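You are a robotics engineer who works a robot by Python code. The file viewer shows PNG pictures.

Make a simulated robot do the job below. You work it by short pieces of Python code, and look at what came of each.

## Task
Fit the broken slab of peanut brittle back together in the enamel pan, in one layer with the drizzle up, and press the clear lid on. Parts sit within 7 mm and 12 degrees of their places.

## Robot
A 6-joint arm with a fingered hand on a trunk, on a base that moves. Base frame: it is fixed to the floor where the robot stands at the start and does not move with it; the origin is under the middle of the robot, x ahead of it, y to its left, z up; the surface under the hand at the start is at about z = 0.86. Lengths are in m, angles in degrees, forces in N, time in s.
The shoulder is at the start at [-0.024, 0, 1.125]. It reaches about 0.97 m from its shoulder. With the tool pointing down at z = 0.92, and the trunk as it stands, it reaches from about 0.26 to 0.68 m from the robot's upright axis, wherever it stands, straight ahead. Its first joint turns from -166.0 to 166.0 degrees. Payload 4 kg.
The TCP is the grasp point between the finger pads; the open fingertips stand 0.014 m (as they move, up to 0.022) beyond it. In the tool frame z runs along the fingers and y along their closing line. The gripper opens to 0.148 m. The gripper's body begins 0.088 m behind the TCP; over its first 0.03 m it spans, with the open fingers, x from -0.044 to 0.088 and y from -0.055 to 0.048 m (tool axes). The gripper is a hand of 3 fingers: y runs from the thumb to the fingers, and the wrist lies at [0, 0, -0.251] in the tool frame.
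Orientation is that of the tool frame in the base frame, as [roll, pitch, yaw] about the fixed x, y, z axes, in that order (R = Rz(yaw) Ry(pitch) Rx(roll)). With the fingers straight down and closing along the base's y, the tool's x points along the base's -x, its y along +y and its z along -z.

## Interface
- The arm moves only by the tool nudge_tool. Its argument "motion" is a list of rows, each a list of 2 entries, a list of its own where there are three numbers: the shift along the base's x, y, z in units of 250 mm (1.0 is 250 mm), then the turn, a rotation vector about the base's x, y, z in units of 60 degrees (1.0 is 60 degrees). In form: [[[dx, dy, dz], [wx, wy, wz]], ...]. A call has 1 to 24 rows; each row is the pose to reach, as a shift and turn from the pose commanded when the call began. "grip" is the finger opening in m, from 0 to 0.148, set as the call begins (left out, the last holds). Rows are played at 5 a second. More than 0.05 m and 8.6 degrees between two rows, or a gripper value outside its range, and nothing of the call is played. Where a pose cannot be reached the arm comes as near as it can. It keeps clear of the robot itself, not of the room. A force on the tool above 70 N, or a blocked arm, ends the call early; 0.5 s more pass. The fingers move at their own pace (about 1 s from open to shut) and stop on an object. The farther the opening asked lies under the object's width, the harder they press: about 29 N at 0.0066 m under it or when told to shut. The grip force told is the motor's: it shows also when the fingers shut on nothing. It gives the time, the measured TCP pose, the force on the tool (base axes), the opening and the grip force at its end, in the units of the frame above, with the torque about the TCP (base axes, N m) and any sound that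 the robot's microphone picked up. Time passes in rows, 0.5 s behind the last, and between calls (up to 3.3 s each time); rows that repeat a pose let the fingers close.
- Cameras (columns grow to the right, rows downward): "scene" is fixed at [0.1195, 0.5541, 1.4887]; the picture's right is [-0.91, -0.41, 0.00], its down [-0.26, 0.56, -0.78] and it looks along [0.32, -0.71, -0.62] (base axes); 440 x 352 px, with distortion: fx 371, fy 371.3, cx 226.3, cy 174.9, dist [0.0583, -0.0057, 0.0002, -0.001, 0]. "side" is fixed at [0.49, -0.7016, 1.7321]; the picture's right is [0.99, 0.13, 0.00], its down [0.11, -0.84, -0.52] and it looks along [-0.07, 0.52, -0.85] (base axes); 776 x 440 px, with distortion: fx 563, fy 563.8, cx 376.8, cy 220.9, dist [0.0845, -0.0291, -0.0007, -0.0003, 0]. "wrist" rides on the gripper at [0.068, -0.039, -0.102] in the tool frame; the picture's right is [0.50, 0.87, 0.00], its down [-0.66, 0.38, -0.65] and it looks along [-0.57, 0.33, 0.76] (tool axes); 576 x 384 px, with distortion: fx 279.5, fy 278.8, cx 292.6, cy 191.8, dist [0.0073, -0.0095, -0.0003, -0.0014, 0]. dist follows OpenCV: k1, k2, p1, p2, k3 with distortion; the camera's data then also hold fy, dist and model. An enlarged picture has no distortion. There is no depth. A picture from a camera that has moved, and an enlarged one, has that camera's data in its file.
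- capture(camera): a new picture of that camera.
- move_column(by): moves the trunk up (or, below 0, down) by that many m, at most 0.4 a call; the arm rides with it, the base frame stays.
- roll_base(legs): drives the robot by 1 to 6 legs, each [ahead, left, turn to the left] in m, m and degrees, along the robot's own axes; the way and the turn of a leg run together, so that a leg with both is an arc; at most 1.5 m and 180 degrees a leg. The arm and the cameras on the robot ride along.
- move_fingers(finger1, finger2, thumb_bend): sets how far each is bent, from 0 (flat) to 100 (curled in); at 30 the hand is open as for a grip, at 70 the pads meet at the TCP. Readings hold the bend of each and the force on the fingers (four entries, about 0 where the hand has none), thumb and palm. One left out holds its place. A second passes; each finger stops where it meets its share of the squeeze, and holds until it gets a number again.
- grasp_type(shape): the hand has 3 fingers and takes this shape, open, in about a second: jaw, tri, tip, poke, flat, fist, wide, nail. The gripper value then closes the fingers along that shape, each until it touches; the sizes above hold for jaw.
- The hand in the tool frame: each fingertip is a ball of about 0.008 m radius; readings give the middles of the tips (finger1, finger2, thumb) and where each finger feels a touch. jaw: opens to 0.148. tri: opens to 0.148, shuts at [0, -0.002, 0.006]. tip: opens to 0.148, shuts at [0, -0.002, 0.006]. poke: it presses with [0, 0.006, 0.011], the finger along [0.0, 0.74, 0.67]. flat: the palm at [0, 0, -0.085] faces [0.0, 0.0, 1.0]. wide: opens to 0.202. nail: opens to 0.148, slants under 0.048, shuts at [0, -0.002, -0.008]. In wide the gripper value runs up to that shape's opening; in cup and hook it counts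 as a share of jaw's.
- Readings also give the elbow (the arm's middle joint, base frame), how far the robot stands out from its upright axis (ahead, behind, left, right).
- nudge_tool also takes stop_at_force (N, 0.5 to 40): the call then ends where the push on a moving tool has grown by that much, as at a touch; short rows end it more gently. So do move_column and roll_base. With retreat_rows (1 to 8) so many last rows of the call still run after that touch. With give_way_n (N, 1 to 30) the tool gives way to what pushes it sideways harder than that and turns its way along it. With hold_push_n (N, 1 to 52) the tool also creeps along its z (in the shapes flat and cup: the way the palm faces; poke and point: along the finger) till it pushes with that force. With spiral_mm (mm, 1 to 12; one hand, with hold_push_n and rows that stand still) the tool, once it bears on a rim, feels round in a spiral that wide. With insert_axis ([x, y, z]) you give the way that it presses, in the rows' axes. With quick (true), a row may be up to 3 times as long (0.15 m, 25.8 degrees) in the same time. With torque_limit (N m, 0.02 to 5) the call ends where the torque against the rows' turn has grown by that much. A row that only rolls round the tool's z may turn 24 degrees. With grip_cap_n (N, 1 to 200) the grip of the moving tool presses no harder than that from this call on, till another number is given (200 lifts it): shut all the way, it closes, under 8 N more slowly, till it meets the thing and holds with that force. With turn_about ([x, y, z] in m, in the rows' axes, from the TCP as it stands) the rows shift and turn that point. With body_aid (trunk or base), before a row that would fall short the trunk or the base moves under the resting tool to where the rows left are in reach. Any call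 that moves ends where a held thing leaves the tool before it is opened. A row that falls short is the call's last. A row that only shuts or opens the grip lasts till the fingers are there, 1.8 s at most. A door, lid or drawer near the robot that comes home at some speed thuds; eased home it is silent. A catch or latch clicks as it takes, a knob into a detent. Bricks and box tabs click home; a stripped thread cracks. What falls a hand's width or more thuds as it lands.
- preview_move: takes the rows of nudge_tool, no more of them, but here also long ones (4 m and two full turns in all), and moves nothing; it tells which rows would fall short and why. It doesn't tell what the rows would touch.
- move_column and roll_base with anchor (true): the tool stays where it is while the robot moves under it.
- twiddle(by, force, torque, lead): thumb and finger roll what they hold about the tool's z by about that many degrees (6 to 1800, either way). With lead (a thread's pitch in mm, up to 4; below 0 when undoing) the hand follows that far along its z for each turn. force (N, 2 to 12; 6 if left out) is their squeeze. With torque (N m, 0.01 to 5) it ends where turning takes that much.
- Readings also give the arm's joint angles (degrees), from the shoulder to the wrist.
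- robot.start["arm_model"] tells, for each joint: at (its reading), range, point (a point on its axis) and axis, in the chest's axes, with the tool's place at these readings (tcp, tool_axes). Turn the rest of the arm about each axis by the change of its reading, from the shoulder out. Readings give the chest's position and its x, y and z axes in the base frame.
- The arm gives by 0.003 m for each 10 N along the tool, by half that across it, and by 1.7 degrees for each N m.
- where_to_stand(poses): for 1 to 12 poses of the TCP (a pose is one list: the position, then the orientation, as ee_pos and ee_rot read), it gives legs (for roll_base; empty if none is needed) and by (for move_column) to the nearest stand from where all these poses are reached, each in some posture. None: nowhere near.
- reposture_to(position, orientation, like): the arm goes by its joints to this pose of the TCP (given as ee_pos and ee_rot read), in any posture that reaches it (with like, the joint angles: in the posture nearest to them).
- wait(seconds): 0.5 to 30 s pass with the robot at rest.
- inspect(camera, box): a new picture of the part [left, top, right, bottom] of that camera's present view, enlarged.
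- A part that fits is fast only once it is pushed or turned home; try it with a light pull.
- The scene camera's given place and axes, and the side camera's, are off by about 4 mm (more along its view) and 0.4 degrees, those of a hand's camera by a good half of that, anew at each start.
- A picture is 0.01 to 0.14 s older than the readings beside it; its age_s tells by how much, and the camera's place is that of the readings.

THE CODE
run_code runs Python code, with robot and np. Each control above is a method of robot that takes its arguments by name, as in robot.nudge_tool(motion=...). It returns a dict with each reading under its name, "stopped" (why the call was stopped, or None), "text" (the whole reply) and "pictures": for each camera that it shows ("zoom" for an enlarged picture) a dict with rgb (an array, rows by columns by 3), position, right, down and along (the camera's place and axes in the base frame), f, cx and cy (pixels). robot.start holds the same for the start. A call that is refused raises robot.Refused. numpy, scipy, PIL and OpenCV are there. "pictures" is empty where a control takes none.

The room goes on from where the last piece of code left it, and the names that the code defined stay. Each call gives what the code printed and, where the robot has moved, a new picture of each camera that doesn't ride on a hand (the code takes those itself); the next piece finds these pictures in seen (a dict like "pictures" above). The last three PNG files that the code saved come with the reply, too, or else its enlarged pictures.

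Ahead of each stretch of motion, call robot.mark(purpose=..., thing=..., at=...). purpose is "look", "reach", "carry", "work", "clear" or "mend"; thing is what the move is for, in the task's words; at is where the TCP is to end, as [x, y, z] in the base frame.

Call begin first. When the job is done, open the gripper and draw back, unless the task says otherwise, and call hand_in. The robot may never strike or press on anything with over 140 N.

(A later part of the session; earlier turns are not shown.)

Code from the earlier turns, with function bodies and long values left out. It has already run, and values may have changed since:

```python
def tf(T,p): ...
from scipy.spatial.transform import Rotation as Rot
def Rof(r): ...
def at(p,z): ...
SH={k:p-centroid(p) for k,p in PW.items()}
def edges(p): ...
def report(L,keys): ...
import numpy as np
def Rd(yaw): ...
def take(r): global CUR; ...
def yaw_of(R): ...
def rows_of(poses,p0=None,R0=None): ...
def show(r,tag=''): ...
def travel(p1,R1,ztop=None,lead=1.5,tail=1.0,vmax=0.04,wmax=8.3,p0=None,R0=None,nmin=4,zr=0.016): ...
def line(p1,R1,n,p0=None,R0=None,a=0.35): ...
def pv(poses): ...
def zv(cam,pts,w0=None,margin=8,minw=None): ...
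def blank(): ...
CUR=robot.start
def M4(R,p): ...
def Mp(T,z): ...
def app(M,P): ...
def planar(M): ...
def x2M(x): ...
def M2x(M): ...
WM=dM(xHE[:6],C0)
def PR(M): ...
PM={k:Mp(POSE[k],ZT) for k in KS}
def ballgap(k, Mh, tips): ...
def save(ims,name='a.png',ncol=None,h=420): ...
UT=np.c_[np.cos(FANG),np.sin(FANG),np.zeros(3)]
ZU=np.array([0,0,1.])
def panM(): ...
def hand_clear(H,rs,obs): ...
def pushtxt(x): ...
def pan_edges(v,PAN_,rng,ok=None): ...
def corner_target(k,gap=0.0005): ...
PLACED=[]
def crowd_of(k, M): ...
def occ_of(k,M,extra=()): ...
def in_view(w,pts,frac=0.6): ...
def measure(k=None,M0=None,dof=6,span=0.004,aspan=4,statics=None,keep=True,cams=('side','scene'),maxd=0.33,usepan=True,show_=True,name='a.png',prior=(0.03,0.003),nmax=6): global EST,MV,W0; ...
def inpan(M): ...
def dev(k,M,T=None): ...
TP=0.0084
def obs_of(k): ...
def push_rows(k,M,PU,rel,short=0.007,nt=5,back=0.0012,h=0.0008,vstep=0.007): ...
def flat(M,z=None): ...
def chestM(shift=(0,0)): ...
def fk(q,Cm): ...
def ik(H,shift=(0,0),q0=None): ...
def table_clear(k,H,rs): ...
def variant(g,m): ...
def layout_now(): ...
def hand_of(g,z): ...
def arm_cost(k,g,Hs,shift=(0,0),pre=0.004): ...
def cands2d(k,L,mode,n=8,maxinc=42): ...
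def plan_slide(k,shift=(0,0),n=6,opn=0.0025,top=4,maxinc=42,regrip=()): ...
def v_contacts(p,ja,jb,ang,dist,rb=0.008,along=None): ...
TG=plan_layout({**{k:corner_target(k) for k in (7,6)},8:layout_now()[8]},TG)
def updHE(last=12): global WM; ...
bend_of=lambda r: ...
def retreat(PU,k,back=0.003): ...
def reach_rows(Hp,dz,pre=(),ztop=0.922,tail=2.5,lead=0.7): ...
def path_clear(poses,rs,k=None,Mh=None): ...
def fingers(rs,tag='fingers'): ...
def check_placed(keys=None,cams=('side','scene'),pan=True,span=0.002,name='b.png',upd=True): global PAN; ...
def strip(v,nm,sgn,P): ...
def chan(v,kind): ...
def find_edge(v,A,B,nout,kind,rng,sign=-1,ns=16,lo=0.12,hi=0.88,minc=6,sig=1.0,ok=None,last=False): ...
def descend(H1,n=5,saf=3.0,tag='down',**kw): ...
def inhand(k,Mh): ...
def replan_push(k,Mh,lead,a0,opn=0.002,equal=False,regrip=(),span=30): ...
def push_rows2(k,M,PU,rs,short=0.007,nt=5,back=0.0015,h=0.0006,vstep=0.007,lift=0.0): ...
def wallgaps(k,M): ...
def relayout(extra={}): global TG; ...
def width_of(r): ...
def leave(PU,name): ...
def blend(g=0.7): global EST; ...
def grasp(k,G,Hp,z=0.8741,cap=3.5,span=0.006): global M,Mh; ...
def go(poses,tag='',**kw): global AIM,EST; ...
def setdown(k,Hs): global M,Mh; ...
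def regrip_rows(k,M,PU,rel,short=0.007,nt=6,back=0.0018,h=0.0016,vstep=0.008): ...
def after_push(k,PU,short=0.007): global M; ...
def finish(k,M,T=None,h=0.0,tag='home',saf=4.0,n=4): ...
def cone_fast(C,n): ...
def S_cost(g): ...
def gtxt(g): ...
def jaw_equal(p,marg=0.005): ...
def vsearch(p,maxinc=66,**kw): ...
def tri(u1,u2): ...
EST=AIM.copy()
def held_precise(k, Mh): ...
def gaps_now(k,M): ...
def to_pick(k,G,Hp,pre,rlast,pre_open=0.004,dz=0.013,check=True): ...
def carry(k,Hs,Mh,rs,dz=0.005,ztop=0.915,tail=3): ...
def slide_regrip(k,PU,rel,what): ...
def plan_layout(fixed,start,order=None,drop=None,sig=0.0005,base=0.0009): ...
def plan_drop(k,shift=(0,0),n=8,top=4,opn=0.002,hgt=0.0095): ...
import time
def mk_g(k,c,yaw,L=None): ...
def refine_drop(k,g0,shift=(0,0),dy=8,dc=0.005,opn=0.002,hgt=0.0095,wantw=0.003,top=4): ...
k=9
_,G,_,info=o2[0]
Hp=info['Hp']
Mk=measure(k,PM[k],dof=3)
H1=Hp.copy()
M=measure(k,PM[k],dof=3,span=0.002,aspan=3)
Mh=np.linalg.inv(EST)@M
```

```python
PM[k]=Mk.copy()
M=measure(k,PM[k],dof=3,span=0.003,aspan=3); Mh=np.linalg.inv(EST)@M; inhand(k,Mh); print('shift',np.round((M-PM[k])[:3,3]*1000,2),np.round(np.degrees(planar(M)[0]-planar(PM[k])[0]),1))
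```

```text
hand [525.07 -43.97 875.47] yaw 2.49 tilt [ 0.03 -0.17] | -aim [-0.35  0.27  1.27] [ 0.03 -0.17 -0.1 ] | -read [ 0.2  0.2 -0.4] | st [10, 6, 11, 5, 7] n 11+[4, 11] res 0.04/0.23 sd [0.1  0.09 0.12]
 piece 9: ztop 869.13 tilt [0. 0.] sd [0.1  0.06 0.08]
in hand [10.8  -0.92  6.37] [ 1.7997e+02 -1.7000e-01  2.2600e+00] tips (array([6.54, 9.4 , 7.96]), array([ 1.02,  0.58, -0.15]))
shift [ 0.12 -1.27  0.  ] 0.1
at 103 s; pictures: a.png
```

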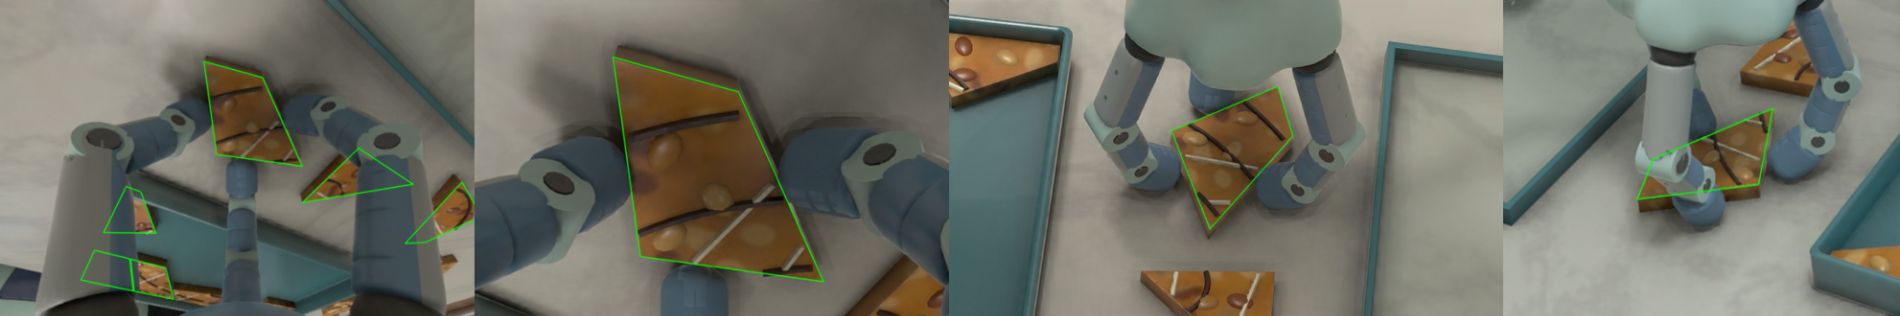

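```python
r=take(robot.wait(seconds=0.8)); show(r,'wait'); print(r['touch'])
M=measure(k,M,dof=3,span=0.002,aspan=3,show_=False); Mh=np.linalg.inv(EST)@M; inhand(k,Mh); blank()
```

```text
wait t 103.6 pos [0.5247, -0.0461, 0.8761] rot [-179.8, -0.2, 2.3] F [-0.2, 0.1, -0.5] w 0.0353 gf 2.2 bend [57.0, 63.0, 60.0] r [32.2 21.  25.5] z [5.4 6.3 5.9] ff [1.8, 0.8, 0.0, 0.1, 1.8, 0.0] j7 78.4 
[[0.0231, 0.0121, 0.0062], [-0.0116, 0.0085, 0.0055], [0.0036, -0.0209, 0.0069]]
hand [525.01 -44.2  875.52] yaw 2.45 tilt [-0.02 -0.13] | -aim [-0.41  0.04  1.32] [-0.02 -0.13 -0.14] | -read [ 0.3  0.  -0.4] | st [10, 6, 11, 5, 7] n 8+[4, 11] res 0.05/0.21 sd [0.1  0.11 0.15]
 piece 9: ztop 869.13 tilt [0. 0.] sd [0.12 0.07 0.11]
in hand [10.7   0.08  6.42] [-1.7998e+02 -1.3000e-01  2.2300e+00] tips (array([6.07, 7.32, 6.84]), array([1.07, 0.06, 0.49]))
at 104 s; pictures: scene, side, z.png
```

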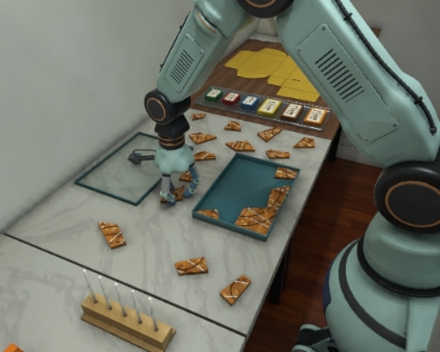

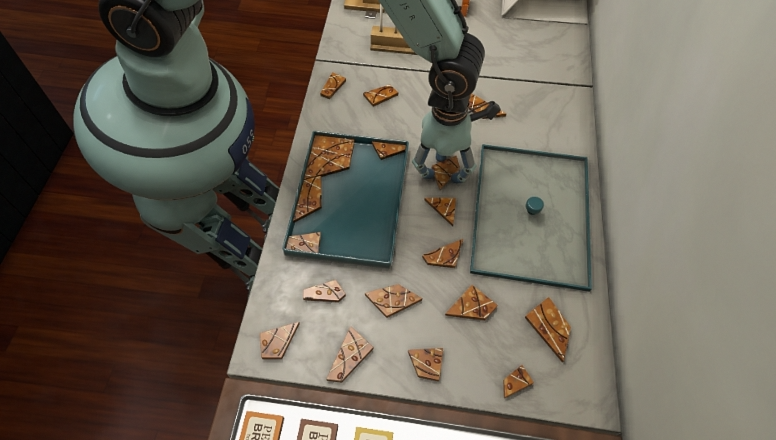

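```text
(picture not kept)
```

```python
def drop_pose(k,Mh,h,off=(0,0),T=None,level=0.6):
    # hand pose that holds piece k over its place, its underside h above the laid pieces' tops
    T=np.array(TG[k] if T is None else T,float); T[1:]+=off
    Mt=panM()@Mp(T,2*TP+h); H=Mt@np.linalg.inv(Mh); p,R=PR(H); Rv=Rd(yaw_of(R)); R2=Rot.from_rotvec((R*Rv.inv()).as_rotvec()*level)*Rv
    H2=M4(R2,p); H2[:3,3]+=Mt[:3,3]-(H2@Mh)[:3,3]; return H2
def tips_r(): 
    t=np.array(CUR['fingertips']); return np.linalg.norm(t[:,:2],axis=1)
def drop_state(k,M):
    q=np.linalg.inv(panM()); zb=app(q@M,at(SH[k],-TP))[:,2]-TP; bz=app(q@EST,UT*tips_r()[:,None]+ZU*0.006)[:,2]-0.008-TP
    print('dev',dev(k,M),'underside over tops',np.round(zb*1000,1),'tips over tops',np.round(bz*1000,1),'\n  gaps',gaps_now(k,M),'hand to wall',round(hand_clear(q@EST,tips_r()+0.002,[])[0].min()*1000,1))
    return zb,bz
rs=tips_r(); Hs=drop_pose(k,Mh,0.001,off=(-0.0026,-0.0015)); blend(0.4)
print(np.round(Hs[:3,3],4),yaw_of(PR(Hs)[1]),hand_clear(np.linalg.inv(panM())@Hs,rs+0.002,[])[0].min())
r=carry(k,Hs,Mh,rs,dz=0.004)
M=measure(k,lambda E:E@Mh); Mh=np.linalg.inv(EST)@M; inhand(k,Mh); zb,bz=drop_state(k,M)
```

```text
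[ 0.3137 -0.198   0.8888] 165.14086614082478 0.005410874312301117
18 clear [23 26 34 30 19 18 18 18 18 20 36 37 24 19 18 16  5  4]
carry t 107.4 pos [0.3143, -0.2002, 0.892] rot [-179.9, 0.1, 165.2] F [0.2, -0.6, -0.8] w 0.0355 gf 2.2 bend [57.0, 63.0, 60.0] r [32.2 21.  25.5] z [5.4 5.9 5.9] ff [1.9, 0.7, 0.1, 0.0, 1.7, 0.1] j7 -124.3 
hand [ 315.22 -199.61  892.15] yaw 165.02 tilt [-0.1  -0.25] | -aim [ 1.53 -1.64 -0.66] [-0.14 -0.32 -0.12] | -read [ 1.2 -0.8 -0.2] | st [8, 3, 12, 5, 13, 6] n 14+[3, 4] res 0.03/0.11 sd [0.12 0.09 0.08]
 piece 9: ztop 886.18 tilt [-1.37  0.81] sd [0.47 0.43 0.26 0.12 0.12 0.26]
in hand [10.95 -0.13  5.92] [-178.48    0.63    2.24] tips (array([5.98, 7.76, 6.79]), array([ 0.73,  0.64, -0.5 ]))
dev [-3.9   0.27 -0.13] underside over tops [4.8 3.5 5.2 5.9] tips over tops [5.  5.2 5.2] 
  gaps ({8: np.float64(0.09)}, {('x', 1): [4.91, 5.0]}) hand to wall 8.5
at 107 s; pictures: scene, side, a.png
```

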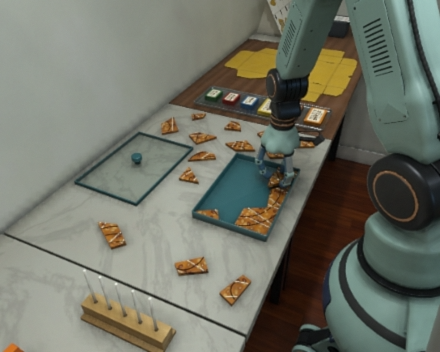

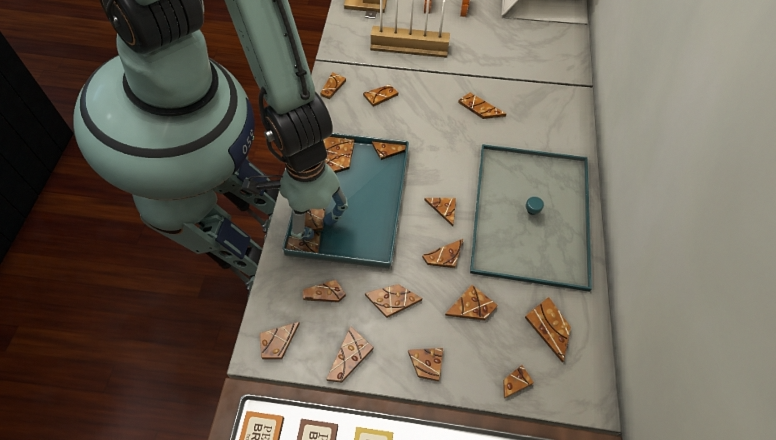

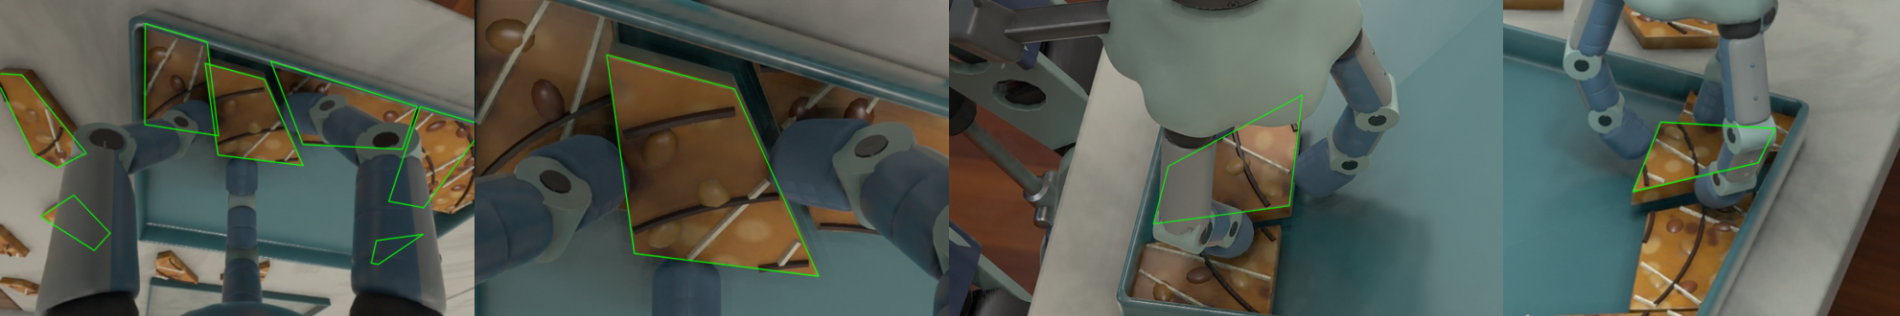

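```python
X=held_precise(k,Mh)
M=measure(k,M,span=0.001,aspan=1,show_=False); Mh2=np.linalg.inv(EST)@M; inhand(k,Mh2)
Mh=Mh@x2M(M2x(np.linalg.inv(Mh)@Mh2)*0.5)
Hs=drop_pose(k,Mh,0.0012,off=(-0.0003,-0.0001),level=0.5); blend(0.6)
r=descend(Hs,n=4,saf=2.5,tag='line up')
M=measure(k,lambda E:E@Mh,span=0.001,aspan=1); Mh=np.linalg.inv(EST)@M; inhand(k,Mh); zb,bz=drop_state(k,M)
```

```text
in hand [10.89  0.05  6.08] [-178.68    0.85    2.23] tips (array([5.94, 7.63, 6.91]), array([ 0.76,  0.87, -0.21]))
hand [ 315.22 -199.59  892.15] yaw 165.02 tilt [-0.11 -0.25] | -aim [ 1.54 -1.63 -0.66] [-0.14 -0.32 -0.12] | -read [ 0.9 -0.4 -0.1] | st [8, 3, 12, 5, 13, 6] n 14+[3, 4] res 0.03/0.11 sd [0.12 0.09 0.08]
 piece 9: ztop 886.20 tilt [-1.45  0.91] sd [0.45 0.42 0.25 0.12 0.12 0.25]
in hand [10.97 -0.12  5.9 ] [-178.37    0.71    2.31] tips (array([5.97, 7.77, 6.8 ]), array([ 0.71,  0.68, -0.56]))
line up t 108.9 pos [0.3116, -0.199, 0.8895] rot [179.6, 0.1, 165.0] F [-0.2, 0.2, 2.8] w 0.0365 gf 3.1 bend [57.0, 63.0, 60.0] r [32.8 21.  27.1] z [6.5 5.9 5.2] ff [1.3, 1.0, 0.0, 0.0, 2.7, 0.0] j7 -126.8 STOP stopped in row 4: the force on the tool changed by as much as was asked; the commanded pose now lies on the row's line, as far along as the tool got
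hand [ 312.17 -198.13  889.18] yaw 164.99 tilt [ 0.47 -0.53] | -aim [0.56 1.13 0.59] [-0.18  0.03 -0.19] | -read [0.5 0.2 0. ] | st [8, 3, 12, 5, 7, 13] n 16+[3, 4] res 0.04/0.18 sd [0.11 0.14 0.07]
 piece 9: ztop 882.99 tilt [ 0.44 -0.67] sd [0.56 0.46 0.33 0.12 0.17 0.25]
in hand [11.31 -1.03  6.1 ] [ 1.7998e+02 -1.5000e-01  2.3100e+00] tips (array([6.72, 8.41, 7.47]), array([-0.36,  0.12,  0.87]))
dev [-0.28 -0.47 -0.24] underside over tops [1.8 2.1 1.2 1. ] tips over tops [2.2 2.4 1.9] 
  gaps ({8: np.float64(1.94), 3: np.float64(1.32)}, {('x', 1): [1.3, 1.33]}) hand to wall 4.0
at 109 s; pictures: scene, side, a.png
```

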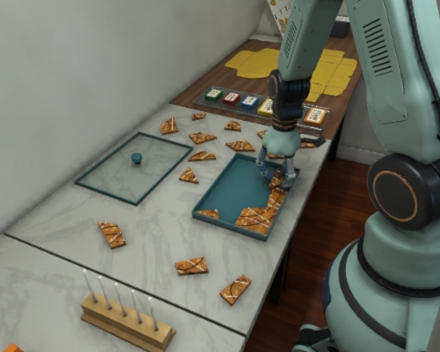

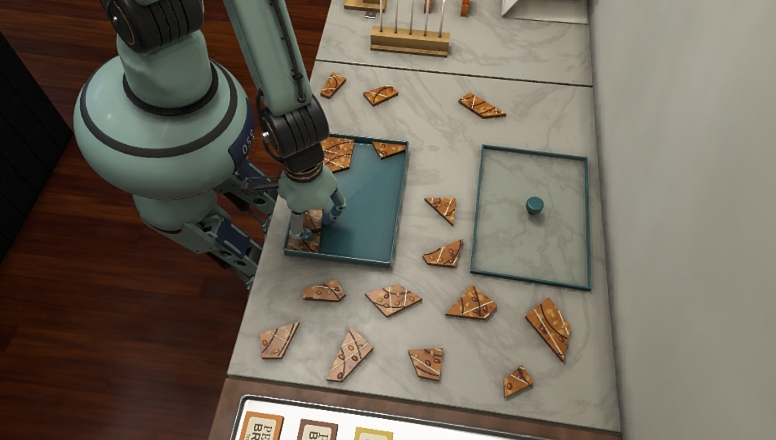

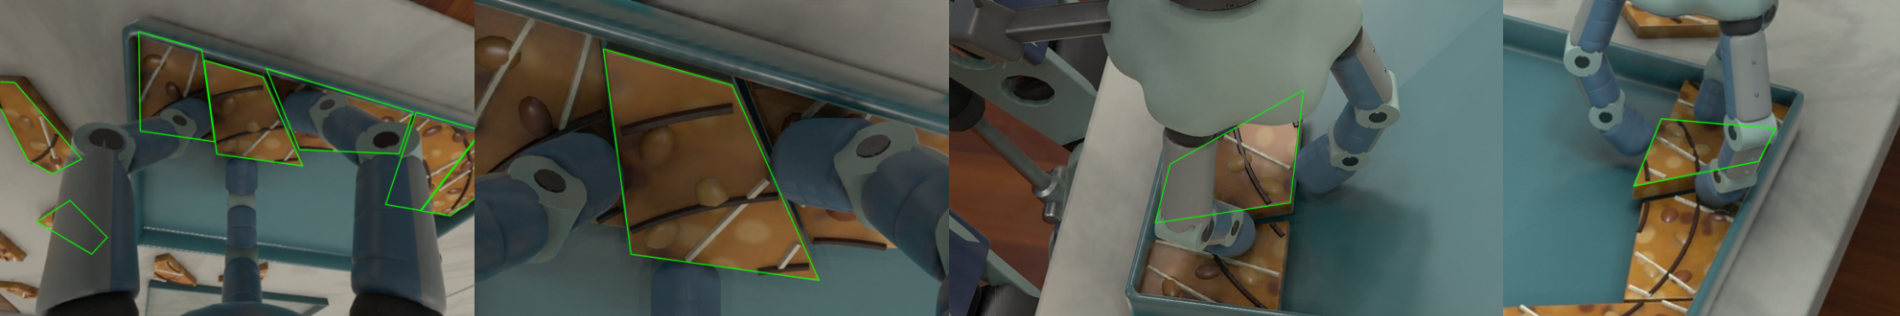

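```python
print(CUR['touch'],CUR['fingertips'],CUR['finger forces'],CUR['moment'],CUR.get('mean force'))
tp=app(EST,np.array(CUR['fingertips'])); print(np.round(tp,4))
ims=[]
for cam in ('side','scene'):
    v=zv(cam,np.vstack([tp[2]+d for d in ([0.025,0.025,0],[-0.025,-0.025,0],[0.025,-0.025,-0.01],[-0.025,0.025,0.01])]))
    ims.append(v['rgb'])
print([i.shape for i in ims])
save(ims)
```

```text
[[0.0227, 0.0117, 0.0068], [-0.0112, 0.007, 0.0064], [0.0022, -0.0288, 0.0127]] [[0.029, 0.0153, 0.0065], [-0.0184, 0.0101, 0.0059], [-0.0001, -0.0271, 0.0052]] [1.3, 1.0, 0.0, 0.0, 2.7, 0.0] [-0.07, 0.05, 0.0] None
[[ 0.2882 -0.1758  0.8826]
 [ 0.3326 -0.1931  0.8835]
 [ 0.3053 -0.2243  0.8837]]
[(443, 776, 3), (351, 440, 3)]
at 109 s; pictures: a.png
```

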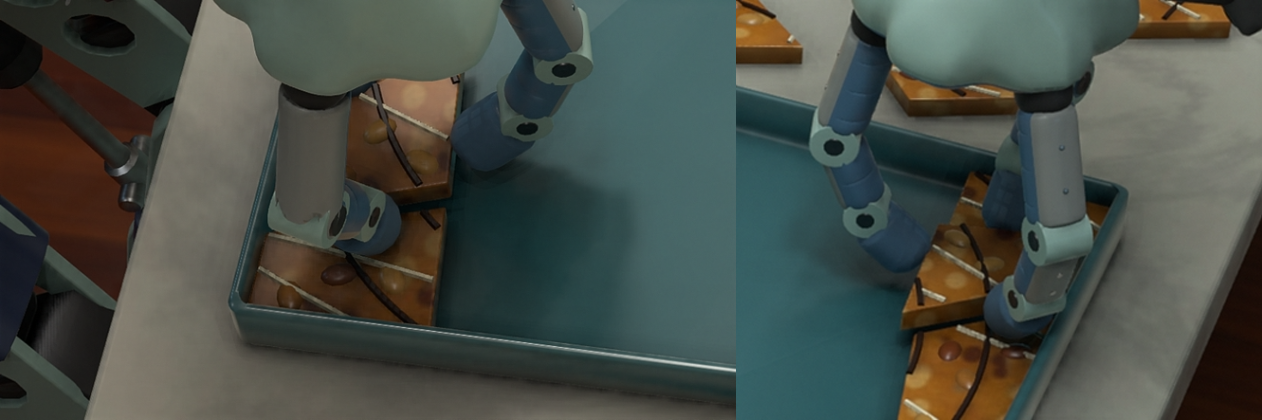

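```python
robot.mark(purpose='carry',thing='piece of brittle (9) into its gap',at=[float(x) for x in EST[:3,3]])
M9=M.copy(); rel=np.array([0.0352,0.0238,0.0298])
r=fingers(rel,'release'); print(r.get('sound'), r['text'][-200:] if 'sound' in r['text'] else '')
M=measure(k,flat(M9),span=0.002,aspan=3); print(dev(k,M),'moved',np.round(dev(k,M)-dev(k,M9),2),gaps_now(k,M))
```

```text
release t 110.2 pos [0.3116, -0.199, 0.8892] rot [179.6, 0.1, 165.0] F [0.7, -0.2, 1.2] w 0.0426 gf 0.9 bend [55.0, 62.0, 57.0] r [35.8 22.4 31.8] z [5.8 5.8 5.8] ff [0.3, 0.0, 0.0, 0.0, 1.7, 0.0] j7 -126.9 
   asked r [35.2 23.8 29.8] bend [55.3 61.5 58.2]
None 
hand [ 312.13 -198.14  888.99] yaw 164.97 tilt [ 0.48 -0.5 ] | -aim [0.52 1.12 0.4 ] [-0.18  0.05 -0.21] | -read [ 0.4 -0.  -0.1] | st [8, 3, 12, 5, 7, 13] n 16+[2, 6] res 0.03/0.18 sd [0.1  0.08 0.08]
 piece 9: ztop 873.32 tilt [-0.11  0.29] sd [0.27 0.64 0.17 0.09 0.1  0.18]
[-0.16 -0.79 -2.11] moved [ 0.12 -0.32 -1.87] ({8: np.float64(1.74), 3: np.float64(1.2)}, {('x', 1): [1.12, 0.23]})
at 110 s; pictures: scene, side, a.png
```

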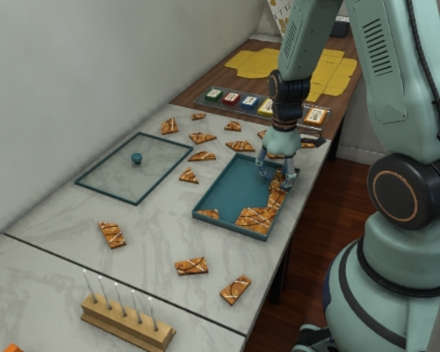

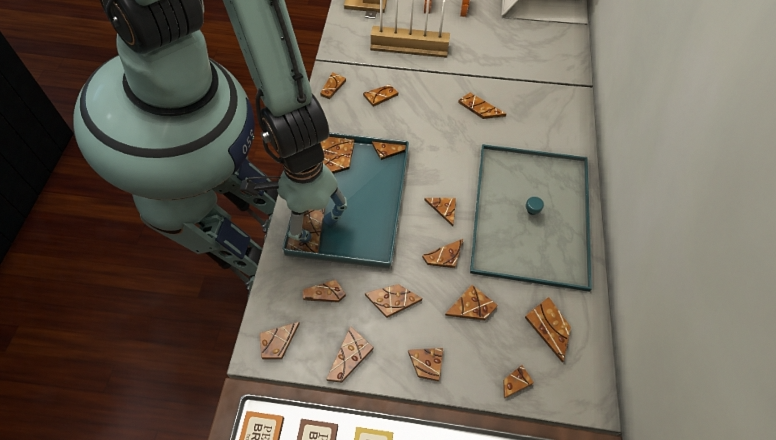

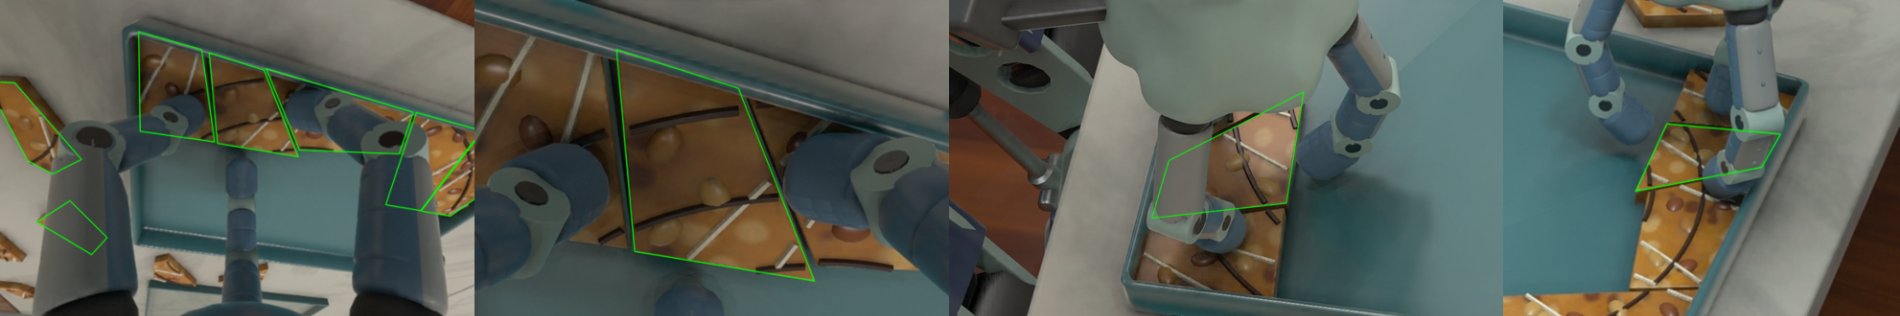

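```python
M=measure(k,flat(M),dof=3,span=0.001,aspan=1,show_=False); print(dev(k,M),gaps_now(k,M)); blank()
L=layout_now(); fx={o:L[o] for o in PLACED}
for nm,T in (('as is',inpan(M)),('planned',TG[9])):
    T2=plan_layout({**fx,9:tuple(T)},L); print(nm); report(T2,[15,14,17,16,19,4,18,12,13,11,10,2,1])
```

```text
hand [ 312.09 -198.18  888.98] yaw 164.99 tilt [ 0.48 -0.52] | -aim [0.48 1.09 0.4 ] [-0.17  0.04 -0.19] | -read [ 0.3 -0.1 -0. ] | st [8, 3, 12, 5, 7, 13] n 17+[2, 6] res 0.04/0.21 sd [0.09 0.09 0.08]
 piece 9: ztop 873.00 tilt [0. 0.] sd [0.15 0.08 0.1 ]
[-0.23 -0.78 -2.07] ({8: np.float64(1.72), 3: np.float64(1.26)}, {('x', 1): [1.18, 0.31]})
as is
15 dev [-0.   0.5] -0.0 {8: 2.1, 9: 1.1, 11: 0.9, 14: 1.6, 0: 0.3}
14 dev [ 0.1 -0.2] -0.3 {15: 1.6, 17: 0.8, 0: 0.8, 11: 1.7}
17 dev [-0.4  0.2] -0.0 {2: 1.4, 11: 1.5, 14: 0.8, 16: 1.5, 0: 0.3}
16 dev [-0.4  0. ] -0.1 {2: 1.3, 4: 1.1, 17: 1.5, 0: 0.3, 1: 1.7}
19 dev [-0.1 -1.5] 0.1 {4: 1.9, 6: 0.7, 12: 1.8, 0: 0.8, 18: 2.4}
4 dev [0. 0.] 0.6 {1: 1.1, 10: 1.6, 12: 1.3, 19: 1.9, 16: 1.1, 0: 0.9, 2: 3.6}
18 dev [0.1 0.3] 0.3 {5: 1.9, 6: 1.5, 7: 1.6, 12: 1.1, 0: 1.3, 19: 2.4}
12 dev [-0.2 -0. ] 0.4 {4: 1.3, 5: 2.0, 10: 1.3, 19: 1.8, 18: 1.1, 6: 1.6, 13: 1.9}
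13 dev [ 0.1 -1.1] 0.2 {1: 2.3, 3: 1.0, 5: 1.6, 9: 2.6, 10: 1.4, 11: 3.2, 12: 1.9}
11 dev [-0.7  0.7] -0.3 {1: 1.1, 2: 1.3, 9: 0.6, 13: 3.2, 15: 0.9, 17: 1.5, 14: 1.7}
10 dev [0.1 0. ] 0.2 {1: 1.4, 4: 1.6, 12: 1.3, 13: 1.4}
2 dev [-0.4  0.1] -0.1 {1: 1.5, 11: 1.3, 17: 1.4, 16: 1.3, 4: 3.6}
1 dev [-0.2  0. ] -0.0 {11: 1.1, 2: 1.5, 4: 1.1, 10: 1.4, 13: 2.3, 16: 1.7}
planned
15 dev [-0.2  0.5] 0.0 {8: 2.3, 9: 1.2, 11: 1.1, 14: 1.5, 0: 0.3}
14 dev [ 0. -0.] -0.1 {15: 1.5, 17: 0.8, 0: 0.7, 11: 1.7}
17 dev [-0.4  0.5] 0.0 {2: 1.5, 11: 1.5, 14: 0.8, 16: 1.3, 0: 0.4}
16 dev [-0.4  0.6] 0.0 {2: 1.4, 4: 1.2, 17: 1.3, 0: 0.3, 1: 2.0}
19 dev [-0.2 -1.4] 0.2 {4: 2.1, 6: 0.8, 12: 1.8, 0: 0.7, 18: 2.4}
4 dev [0.2 0.6] 0.5 {1: 1.3, 10: 1.6, 12: 1.4, 19: 2.1, 16: 1.2, 0: 1.1, 2: 3.4}
18 dev [0.1 0.4] 0.2 {5: 1.9, 6: 1.6, 7: 1.6, 12: 1.2, 0: 1.4, 19: 2.4}
12 dev [-0.3  0.1] 0.3 {4: 1.4, 5: 2.2, 10: 1.3, 19: 1.8, 18: 1.2, 6: 1.9, 13: 1.9}
13 dev [ 0.1 -1.3] -0.0 {1: 2.6, 3: 1.1, 5: 1.4, 9: 1.9, 10: 1.4, 11: 2.6, 12: 1.9}
11 dev [0.1 0.6] 0.3 {1: 1.4, 2: 1.4, 9: 1.0, 13: 2.6, 15: 1.1, 17: 1.5, 14: 1.7}
10 dev [0.  0.2] 0.0 {1: 1.5, 4: 1.6, 12: 1.3, 13: 1.4}
2 dev [-0.1  0.5] -0.0 {1: 1.4, 11: 1.4, 17: 1.5, 16: 1.4, 4: 3.4}
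1 dev [0.2 0.5] -0.0 {11: 1.4, 2: 1.4, 4: 1.3, 10: 1.5, 13: 2.6, 16: 2.0}
at 110 s; pictures: z.png
```

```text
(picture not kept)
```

```python
PM[k]=flat(M)
def lean_pose(H,rs,i,tipxy,ztip,zoth):
    # H in the pan frame; tip i goes to tipxy with its underside at ztip, the two others' undersides at zoth
    B=app(H,UT*np.asarray(rs)[:,None]+ZU*0.006); a,b=[x for x in range(3) if x!=i]
    ax=B[b]-B[a]; ax[2]=0; ax/=np.linalg.norm(ax); v=B[i]-B[a]; v-=ax*(v@ax); d=np.linalg.norm(v)
    th=np.arcsin((zoth-ztip)/d)+np.arcsin(v[2]/d); sg=np.sign(np.cross(ax,v)[2]); R=Rot.from_rotvec(-sg*th*ax)
    H2=H.copy(); H2[:3,:3]=R.as_matrix()@H[:3,:3]; B2=app(H2,UT*np.asarray(rs)[:,None]+ZU*0.006); H2[:3,3]+=np.r_[tipxy,ztip+0.008]-B2[i]; return H2,np.degrees(th)
iP=np.linalg.inv(panM()); H=iP@EST; rs=tips_r(); B=app(H,UT*rs[:,None]+ZU*0.006); p=tf(inpan(M),SH[k]); e,n,Ln=edges(p); print(np.round(p*1000,1),np.round(B*1000,1),(B[1,:2]-p[0])@n[0])
t=(B[1,:2]-p[0])@e[0]; q=p[0]+e[0]*(t-0.003)+n[0]*0.0098
H2,th=lean_pose(H,rs,1,q,0.0016,TP+0.0050); print(th,np.round(app(H2,UT*rs[:,None]+ZU*0.006)*1000,1))
Hm,_=lean_pose(H,rs,1,q+n[0]*0.0005,TP+0.0005,TP+0.0050)
poses=[PR(panM()@Hm)]+line(*PR(panM()@H2),3,*PR(panM()@Hm))
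print([np.round([hand_clear(iP@M4(R,p_),rs,obs_of(k))[0].min()*1000,hand_clear(iP@M4(R,p_),rs,obs_of(k))[1].min()*1000],1) for p_,R in poses])
```

```text
[[37.5 83.1]
 [40.8 28.3]
 [89.7 69.9]
 [90.6 98.1]] [[ 76.1  45.6  18.4]
 [ 29.   64.7  18.6]
 [ 58.5 101.4  18. ]] 0.009602744517423328
17.900191969023023 [[ 73.9  48.   21.4]
 [ 28.6  67.7   9.6]
 [ 56.5 103.9  21.1]]
[array([6.3, 3.5]), array([6.6, 3.5]), array([7.2, 3.5]), array([7.5, 3.6])]
at 110 s; pictures: none, as the robot has not moved
```

```python
robot.mark(purpose='work',thing='nudge piece of brittle (9) to the pan wall',at=[float(x) for x in poses[-1][0]])
r=go(poses,'lean',stop_at_force=4)
M=measure(k,PM[k],dof=3,span=0.001,aspan=1); print(dev(k,M),ballgap(k,np.linalg.inv(EST)@M,np.array(CUR['fingertips'])))
print(np.round(app(iP@EST,np.array(CUR['fingertips']))*1000,1))
```

```text
lean t 111.4 pos [0.3135, -0.2025, 0.8867] rot [-170.7, -15.0, 163.8] F [-0.5, 0.0, -0.4] w 0.0422 gf 0.1 bend [55.0, 61.0, 59.0] r [36.  23.7 30.3] z [6.5 5.8 6.9] ff [0.0, 0.0, 0.0, 0.0, 0.0, 0.1] j7 -92.5 
hand [ 314.35 -200.72  886.55] yaw 164.84 tilt [-4.79 16.97] | -aim [-0.83 -0.39 -0.02] [-0.09  0.35 -0.1 ] | -read [ 0.9  0.1 -0.1] | st [8, 3, 12, 5, 13] n 14+[3, 7] res 0.04/0.36 sd [0.08 0.09 0.09]
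 piece 9: ztop 873.00 tilt [0. 0.] sd [0.14 0.07 0.1 ]
[-0.17 -0.87 -2.05] (array([ 6.89, 10.29, 13.65]), array([12.66,  0.84, 11.77]))
[[ 75.   48.2  21.1]
 [ 28.1  67.8   9.2]
 [ 57.6 102.9  20.2]]
at 111 s; pictures: scene, side, a.png
```

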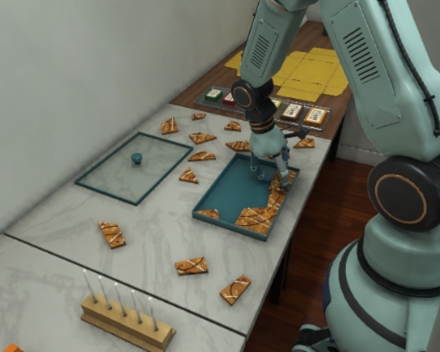

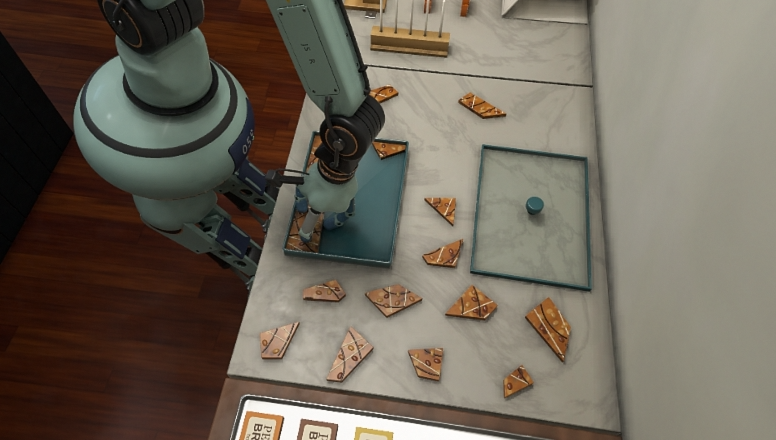

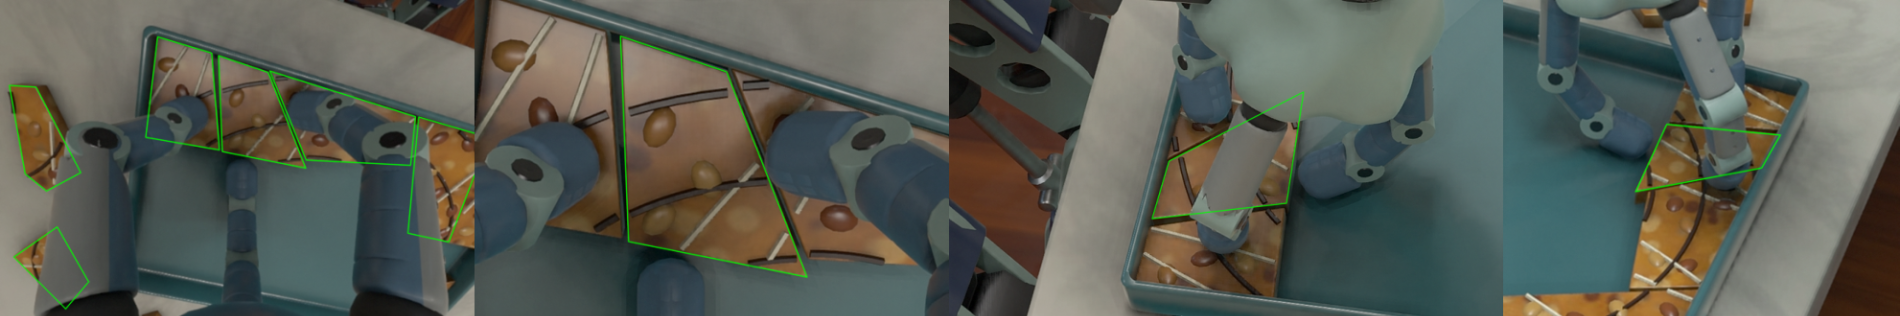

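```python
r=take(robot.move_fingers(finger2=float(bend_of(np.array([0.0188]))[0]))); show(r,'nudge')
M=measure(k,PM[k],dof=3,span=0.002,aspan=3); print(dev(k,M),ballgap(k,np.linalg.inv(EST)@M,np.array(CUR['fingertips'])),gaps_now(k,M))
```

```text
nudge t 112.7 pos [0.3135, -0.2025, 0.8868] rot [-170.8, -14.9, 163.6] F [-0.1, 0.5, 0.8] w 0.0421 gf 0.1 bend [55.0, 63.0, 58.0] r [36.  22.6 30. ] z [6.5 5.9 6.4] ff [0.0, 0.0, 0.0, 0.0, 0.0, 0.1] j7 -92.6 
hand [ 314.34 -200.74  886.69] yaw 164.81 tilt [-4.76 16.83] | -aim [-0.83 -0.41  0.12] [-0.06  0.21 -0.13] | -read [0.5 0.5 0.1] | st [8, 3, 12, 5, 13] n 14+[3, 7] res 0.04/0.37 sd [0.08 0.09 0.09]
 piece 9: ztop 873.00 tilt [0. 0.] sd [0.14 0.07 0.1 ]
[-0.18 -0.87 -2.03] (array([ 6.89,  9.09, 13.7 ]), array([12.75,  1.29, 12.15])) ({8: np.float64(1.83), 3: np.float64(1.18)}, {('x', 1): [1.13, 0.28]})
at 113 s; pictures: scene, side, a.png
```

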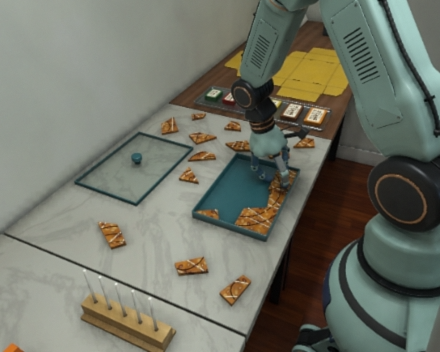

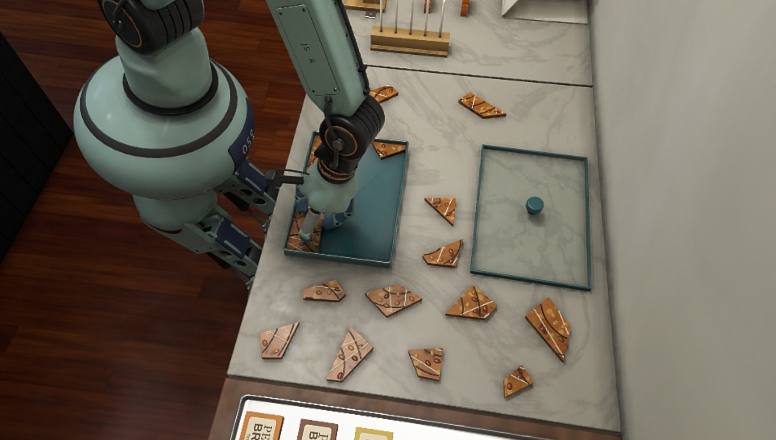

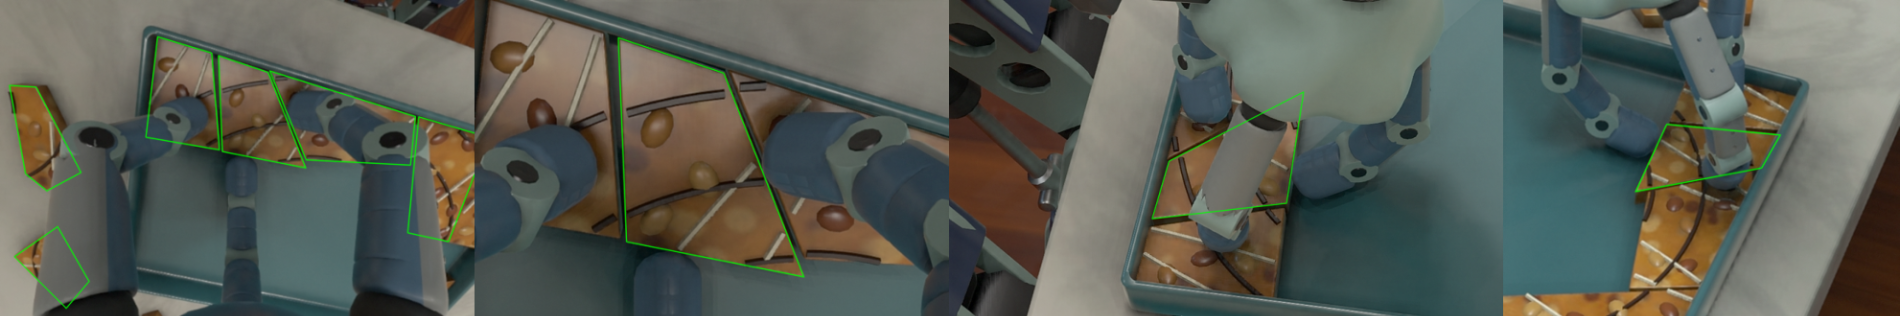

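```python
r=take(robot.wait(seconds=1.2)); show(r,'wait')
M=measure(k,PM[k],dof=3,span=0.002,aspan=3); print(dev(k,M),ballgap(k,np.linalg.inv(EST)@M,np.array(CUR['fingertips'])),gaps_now(k,M))
```

```text
wait t 113.9 pos [0.3137, -0.2025, 0.8868] rot [-170.8, -14.9, 163.6] F [0.3, 0.1, 0.1] w 0.0421 gf 0.4 bend [55.0, 64.0, 58.0] r [36.  19.3 30. ] z [6.5 6.1 6.4] ff [0.0, 0.6, 0.1, 0.0, 0.0, 0.0] j7 -92.6 
hand [ 314.5  -200.68  886.69] yaw 164.82 tilt [-4.78 16.82] | -aim [-0.67 -0.35  0.12] [-0.08  0.21 -0.12] | -read [0.4 0.6 0. ] | st [8, 3, 12, 5, 13] n 14+[3, 7] res 0.05/0.37 sd [0.08 0.09 0.09]
 piece 9: ztop 873.00 tilt [0. 0.] sd [0.14 0.07 0.11]
[ 0.76 -0.43 -0.51] (array([ 6.44,  7.18, 13.41]), array([12.74,  2.06, 12.16])) ({8: np.float64(2.17), 3: np.float64(0.84)}, {('x', 1): [0.24, 0.14]})
at 114 s; pictures: scene, side, a.png
```

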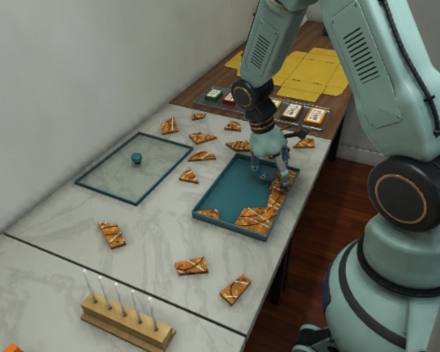

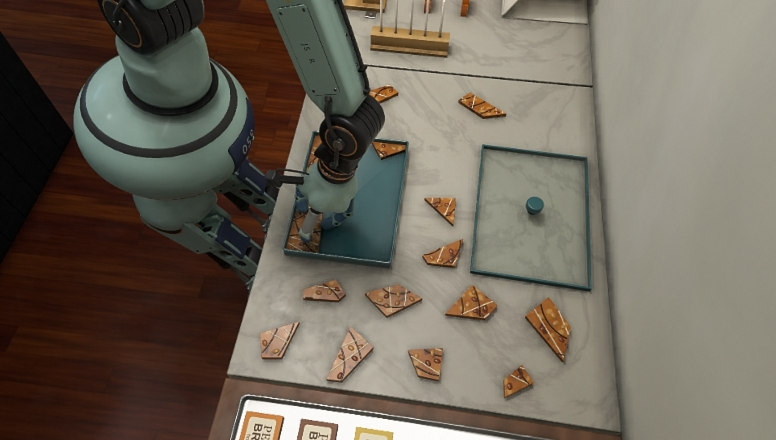

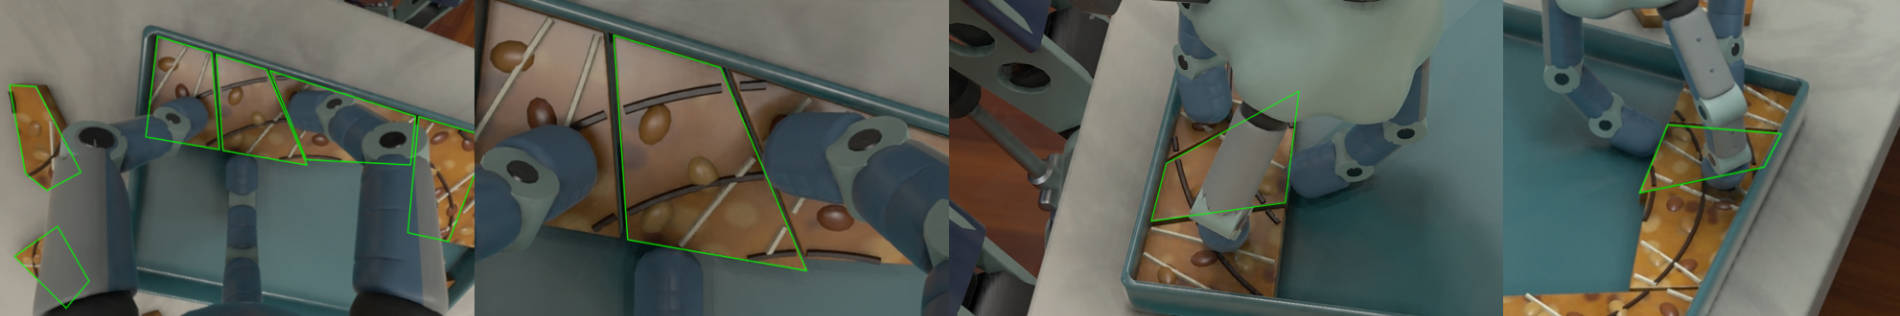

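```python
PM[9]=flat(M); PLACED.append(9); PUlast={'d':np.array([1.0,0.0])}; RELlast=tips_r(); relayout()
SHF=(0.0,-0.24)
t=time.time(); out=plan_slide(15,SHF,n=8,top=5,regrip=(0.02,)); print(time.time()-t)
blank()
```

```text
15 dev [0.3 0.5] 0.1 {8: 1.7, 9: 1.5, 11: 1.3, 14: 1.7, 0: 0.3}
14 dev [0.2 0.2] 0.0 {15: 1.7, 17: 0.7, 0: 0.6, 11: 1.9}
17 dev [-0.3  0.8] 0.1 {2: 1.5, 11: 1.7, 14: 0.7, 16: 1.2, 0: 0.5}
72 lead 2 yaw 336.0 r [40. 40. 40.] edges [2 1 0] inc [42. 30. 24.] marg [16. 25. 19.] cone 12 bary [0.26 0.35 0.38] 
      cost 33 rp [20. 20. 20.] dphi 0 tilt 20 dir 65 s 28 cone 3 w 0.41 wall 15.3 obs 25.7 mid 13.9 mg 11 pc 15.5 
      {'turn': array([58., 49.]), 'j7': [-26, -62, -28], 'j4': [37, 135, 127], 'j6': [71, 19, 38], 'tc': np.float64(10.3)}
77 lead 2 yaw 336.0 r [42. 40. 37.] edges [2 1 0] inc [42. 30. 24.] marg [15. 27. 21.] cone 10 bary [0.29 0.33 0.38] 
      cost 31 rp [44.8 42.4 39.8] dphi 0 tilt 16 dir 55 s 32 cone 2 w 0.44 wall 3.3 obs 5.2 mid 1.5 mg 12 pc 16.7 
      {'turn': array([58., 49.]), 'j7': [-26, -63, -33], 'j4': [38, 133, 131], 'j6': [70, 20, 33], 'tc': np.float64(10.7)}
84 lead 2 yaw 327.0 r [39. 39. 39.] edges [2 1 0] inc [33. 39. 33.] marg [28. 22. 22.] cone 20 bary [0.39 0.2  0.4 ] 
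      cost 31 rp [41. 41. 41.] dphi 0 tilt 16 dir 65 s 28 cone 4 w 0.34 wall 3.4 obs 20.4 mid 1.5 mg 19 pc 15.5 
      {'turn': array([67., 49.]), 'j7': [-17, -54, -29], 'j4': [34, 133, 128], 'j6': [72, 20, 35], 'tc': np.float64(20.1)}
86 lead 2 yaw 327.0 r [46. 44. 31.] edges [2 1 0] inc [33. 39. 33.] marg [25. 14. 25.] cone 16 bary [0.42 0.2  0.39] 
      cost 29 rp [48.7 47.  33.5] dphi 6 tilt 18 dir 65 s 28 cone 5 w 0.48 wall 3.0 obs 5.2 mid 2.3 mg 12 pc 15.5 
      {'turn': array([67., 49.]), 'j7': [-18, -55, -30], 'j4': [38, 134, 130], 'j6': [70, 20, 35], 'tc': np.float64(19.4)}
88 lead 2 yaw 342.0 r [28. 26. 48.] edges [2 1 0] inc [48. 24. 18.] marg [25. 11. 25.] cone 12 bary [0.24 0.29 0.47] 
      cost 35 rp [20. 20. 20.] dphi -6 tilt 20 dir 60 s 30 cone 3 w 0.46 wall 15.1 obs 26.8 mid 10.8 mg 12 pc 18.7 
      {'turn': array([52., 49.]), 'j7': [-31, -66, -27], 'j4': [28, 133, 126], 'j6': [75, 20, 38], 'tc': np.float64(13.9)}
22.334890365600586
at 114 s; pictures: z.png
```

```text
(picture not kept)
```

```python
k=15; _,G,PU0,info=out[0]; Hp=info['Hp']; print(np.round(Hp[:3,3],4),yaw_of(PR(Hp)[1]),np.round(app(Hp,np.array([[0.068,-0.039,-0.102],[0.088,-0.055,-0.1]])),3))
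pre=leave(PUlast,'piece of brittle (9)')
p1=Hp[:3,3]+[0,0.24,0]; p1[2]=0.945; R1=PR(Hp)[1]
poses=list(pre)+travel(p1,R1,ztop=0.95,lead=0.3,tail=0.3,p0=pre[-1][0],R0=pre[-1][1],zr=0.011)
print(len(poses),path_clear(poses,RELlast),path_clear(poses,0.044)); pv(poses)
```

```text
[ 0.7277 -0.3291  0.8753] 106.32406853125507 [[ 0.671 -0.275  0.977]
 [ 0.65  -0.26   0.975]]
18 [ 8 11 19 27 35 49 64 53 50 54 60 76 63 39 29 29 26 24] [ 3  8 16 25 33 44 53 46 49 54 59 71 51 31 28 29 26 24]
at 114 s; pictures: scene, side
```

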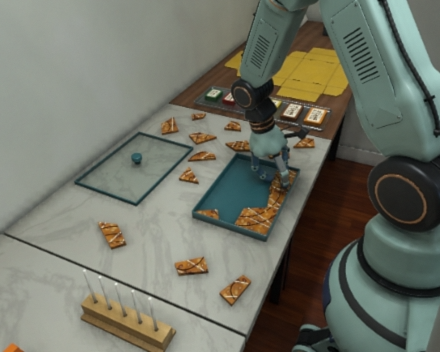

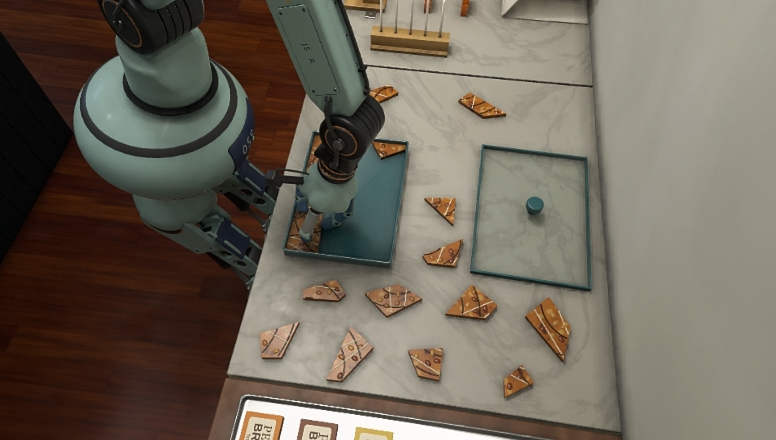

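```python
print(robot.preview_move(motion=rows_of(poses,*PR(EST)))['text'][:300])
go(pre,'leave')
robot.mark(purpose='reach',thing='piece of brittle (15)',at=[float(x) for x in Hp[:3,3]])
go(poses[4:],'swing',grip=width_of(0.044),grip_cap_n=40)
r=take(robot.roll_base(legs=[[0.0,-0.24,0.0]])); show(r,'step'); print(r['robot x, y, heading'])
EST=WM@M4(Rof(CUR),CUR['ee_pos']); AIM=EST.copy(); measure(); check_placed()
```

```text
every row is in reach
fingertips at the last pose, as now bent (base frame): [[0.736, -0.056, 0.939], [0.742, -0.104, 0.939], [0.699, -0.099, 0.939]]
leave t 115.1 pos [0.3179, -0.2024, 0.9195] rot [-173.6, -10.4, 164.4] F [0.2, 0.4, -0.3] w 0.0421 gf 0.0 bend [55.0, 64.0, 58.0] r [36.  19.2 30. ] z [6.5 6.3 6.4] ff [0.0, 0.1, 0.0, 0.0, 0.0, 0.0] j7 -100.3 
swing t 118.2 pos [0.7269, -0.0903, 0.9454] rot [-180.0, 0.0, 106.5] F [-0.6, -1.0, 0.6] w 0.0714 gf 0.1 bend [51.0, 51.0, 50.0] r [43.8 43.1 43.8] z [6.  5.6 5.6] ff [0.0, 0.1, 0.1, 0.0, 0.1, 0.0] j7 -25.9 
step t 121.0 pos [0.7267, -0.3294, 0.9468] rot [179.9, 0.1, 106.6] F [-0.3, -1.2, -0.3] w 0.0714 gf 0.0 bend [51.0, 51.0, 50.0] r [43.8 43.1 43.8] z [6.  5.6 5.6] ff [0.0, 0.0, 0.0, 0.0, 0.0, 0.0] j7 -25.9 
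[0.0541, -0.2216, 0.4]
hand [ 726.06 -327.21  947.73] yaw 107.33 tilt [-0.17 -0.18] | -aim [-0.05  1.08  0.98] [-0.11 -0.05  0.73] | -read [-0.3  0.6  1. ] | st [15, 19] n 7+[0, 0] res 0.08/0.42 sd [0.25 0.2  0.31]
pan: n 21 sides [0, 1, 3] res 0.037 moved [-0.01  0.    0.03] []
8 dev [ 0.04  0.2  -0.02] change [0.   0.23 0.01] n 6 [0, 1, 2, 3] res 0.08/0.27 
7 dev [-0.15 -0.31  0.02] change [-0.09 -0.29  0.05] n 2 [2, 3] res 0.01/0.02 
6 dev [-0.07  0.37 -0.05] change [ 0.    0.34 -0.02] n 3 [0, 1, 3] res 0.01/0.06 
5 dev [-0.08  0.08 -0.12] change [-0.04  0.1  -0.09] n 5 [0, 1, 2, 3] res 0.04/0.20 
3 dev [ 0.03 -0.17 -0.05] change [ 0.04 -0.14 -0.02] n 6 [0, 1, 2, 3] res 0.04/0.21 
9 dev [0.19 0.61 0.04] change [0.17 0.64 0.07] n 7 [0, 1, 2, 3] res 0.06/0.26
at 121 s; pictures: scene, side, a.png, b.png
```

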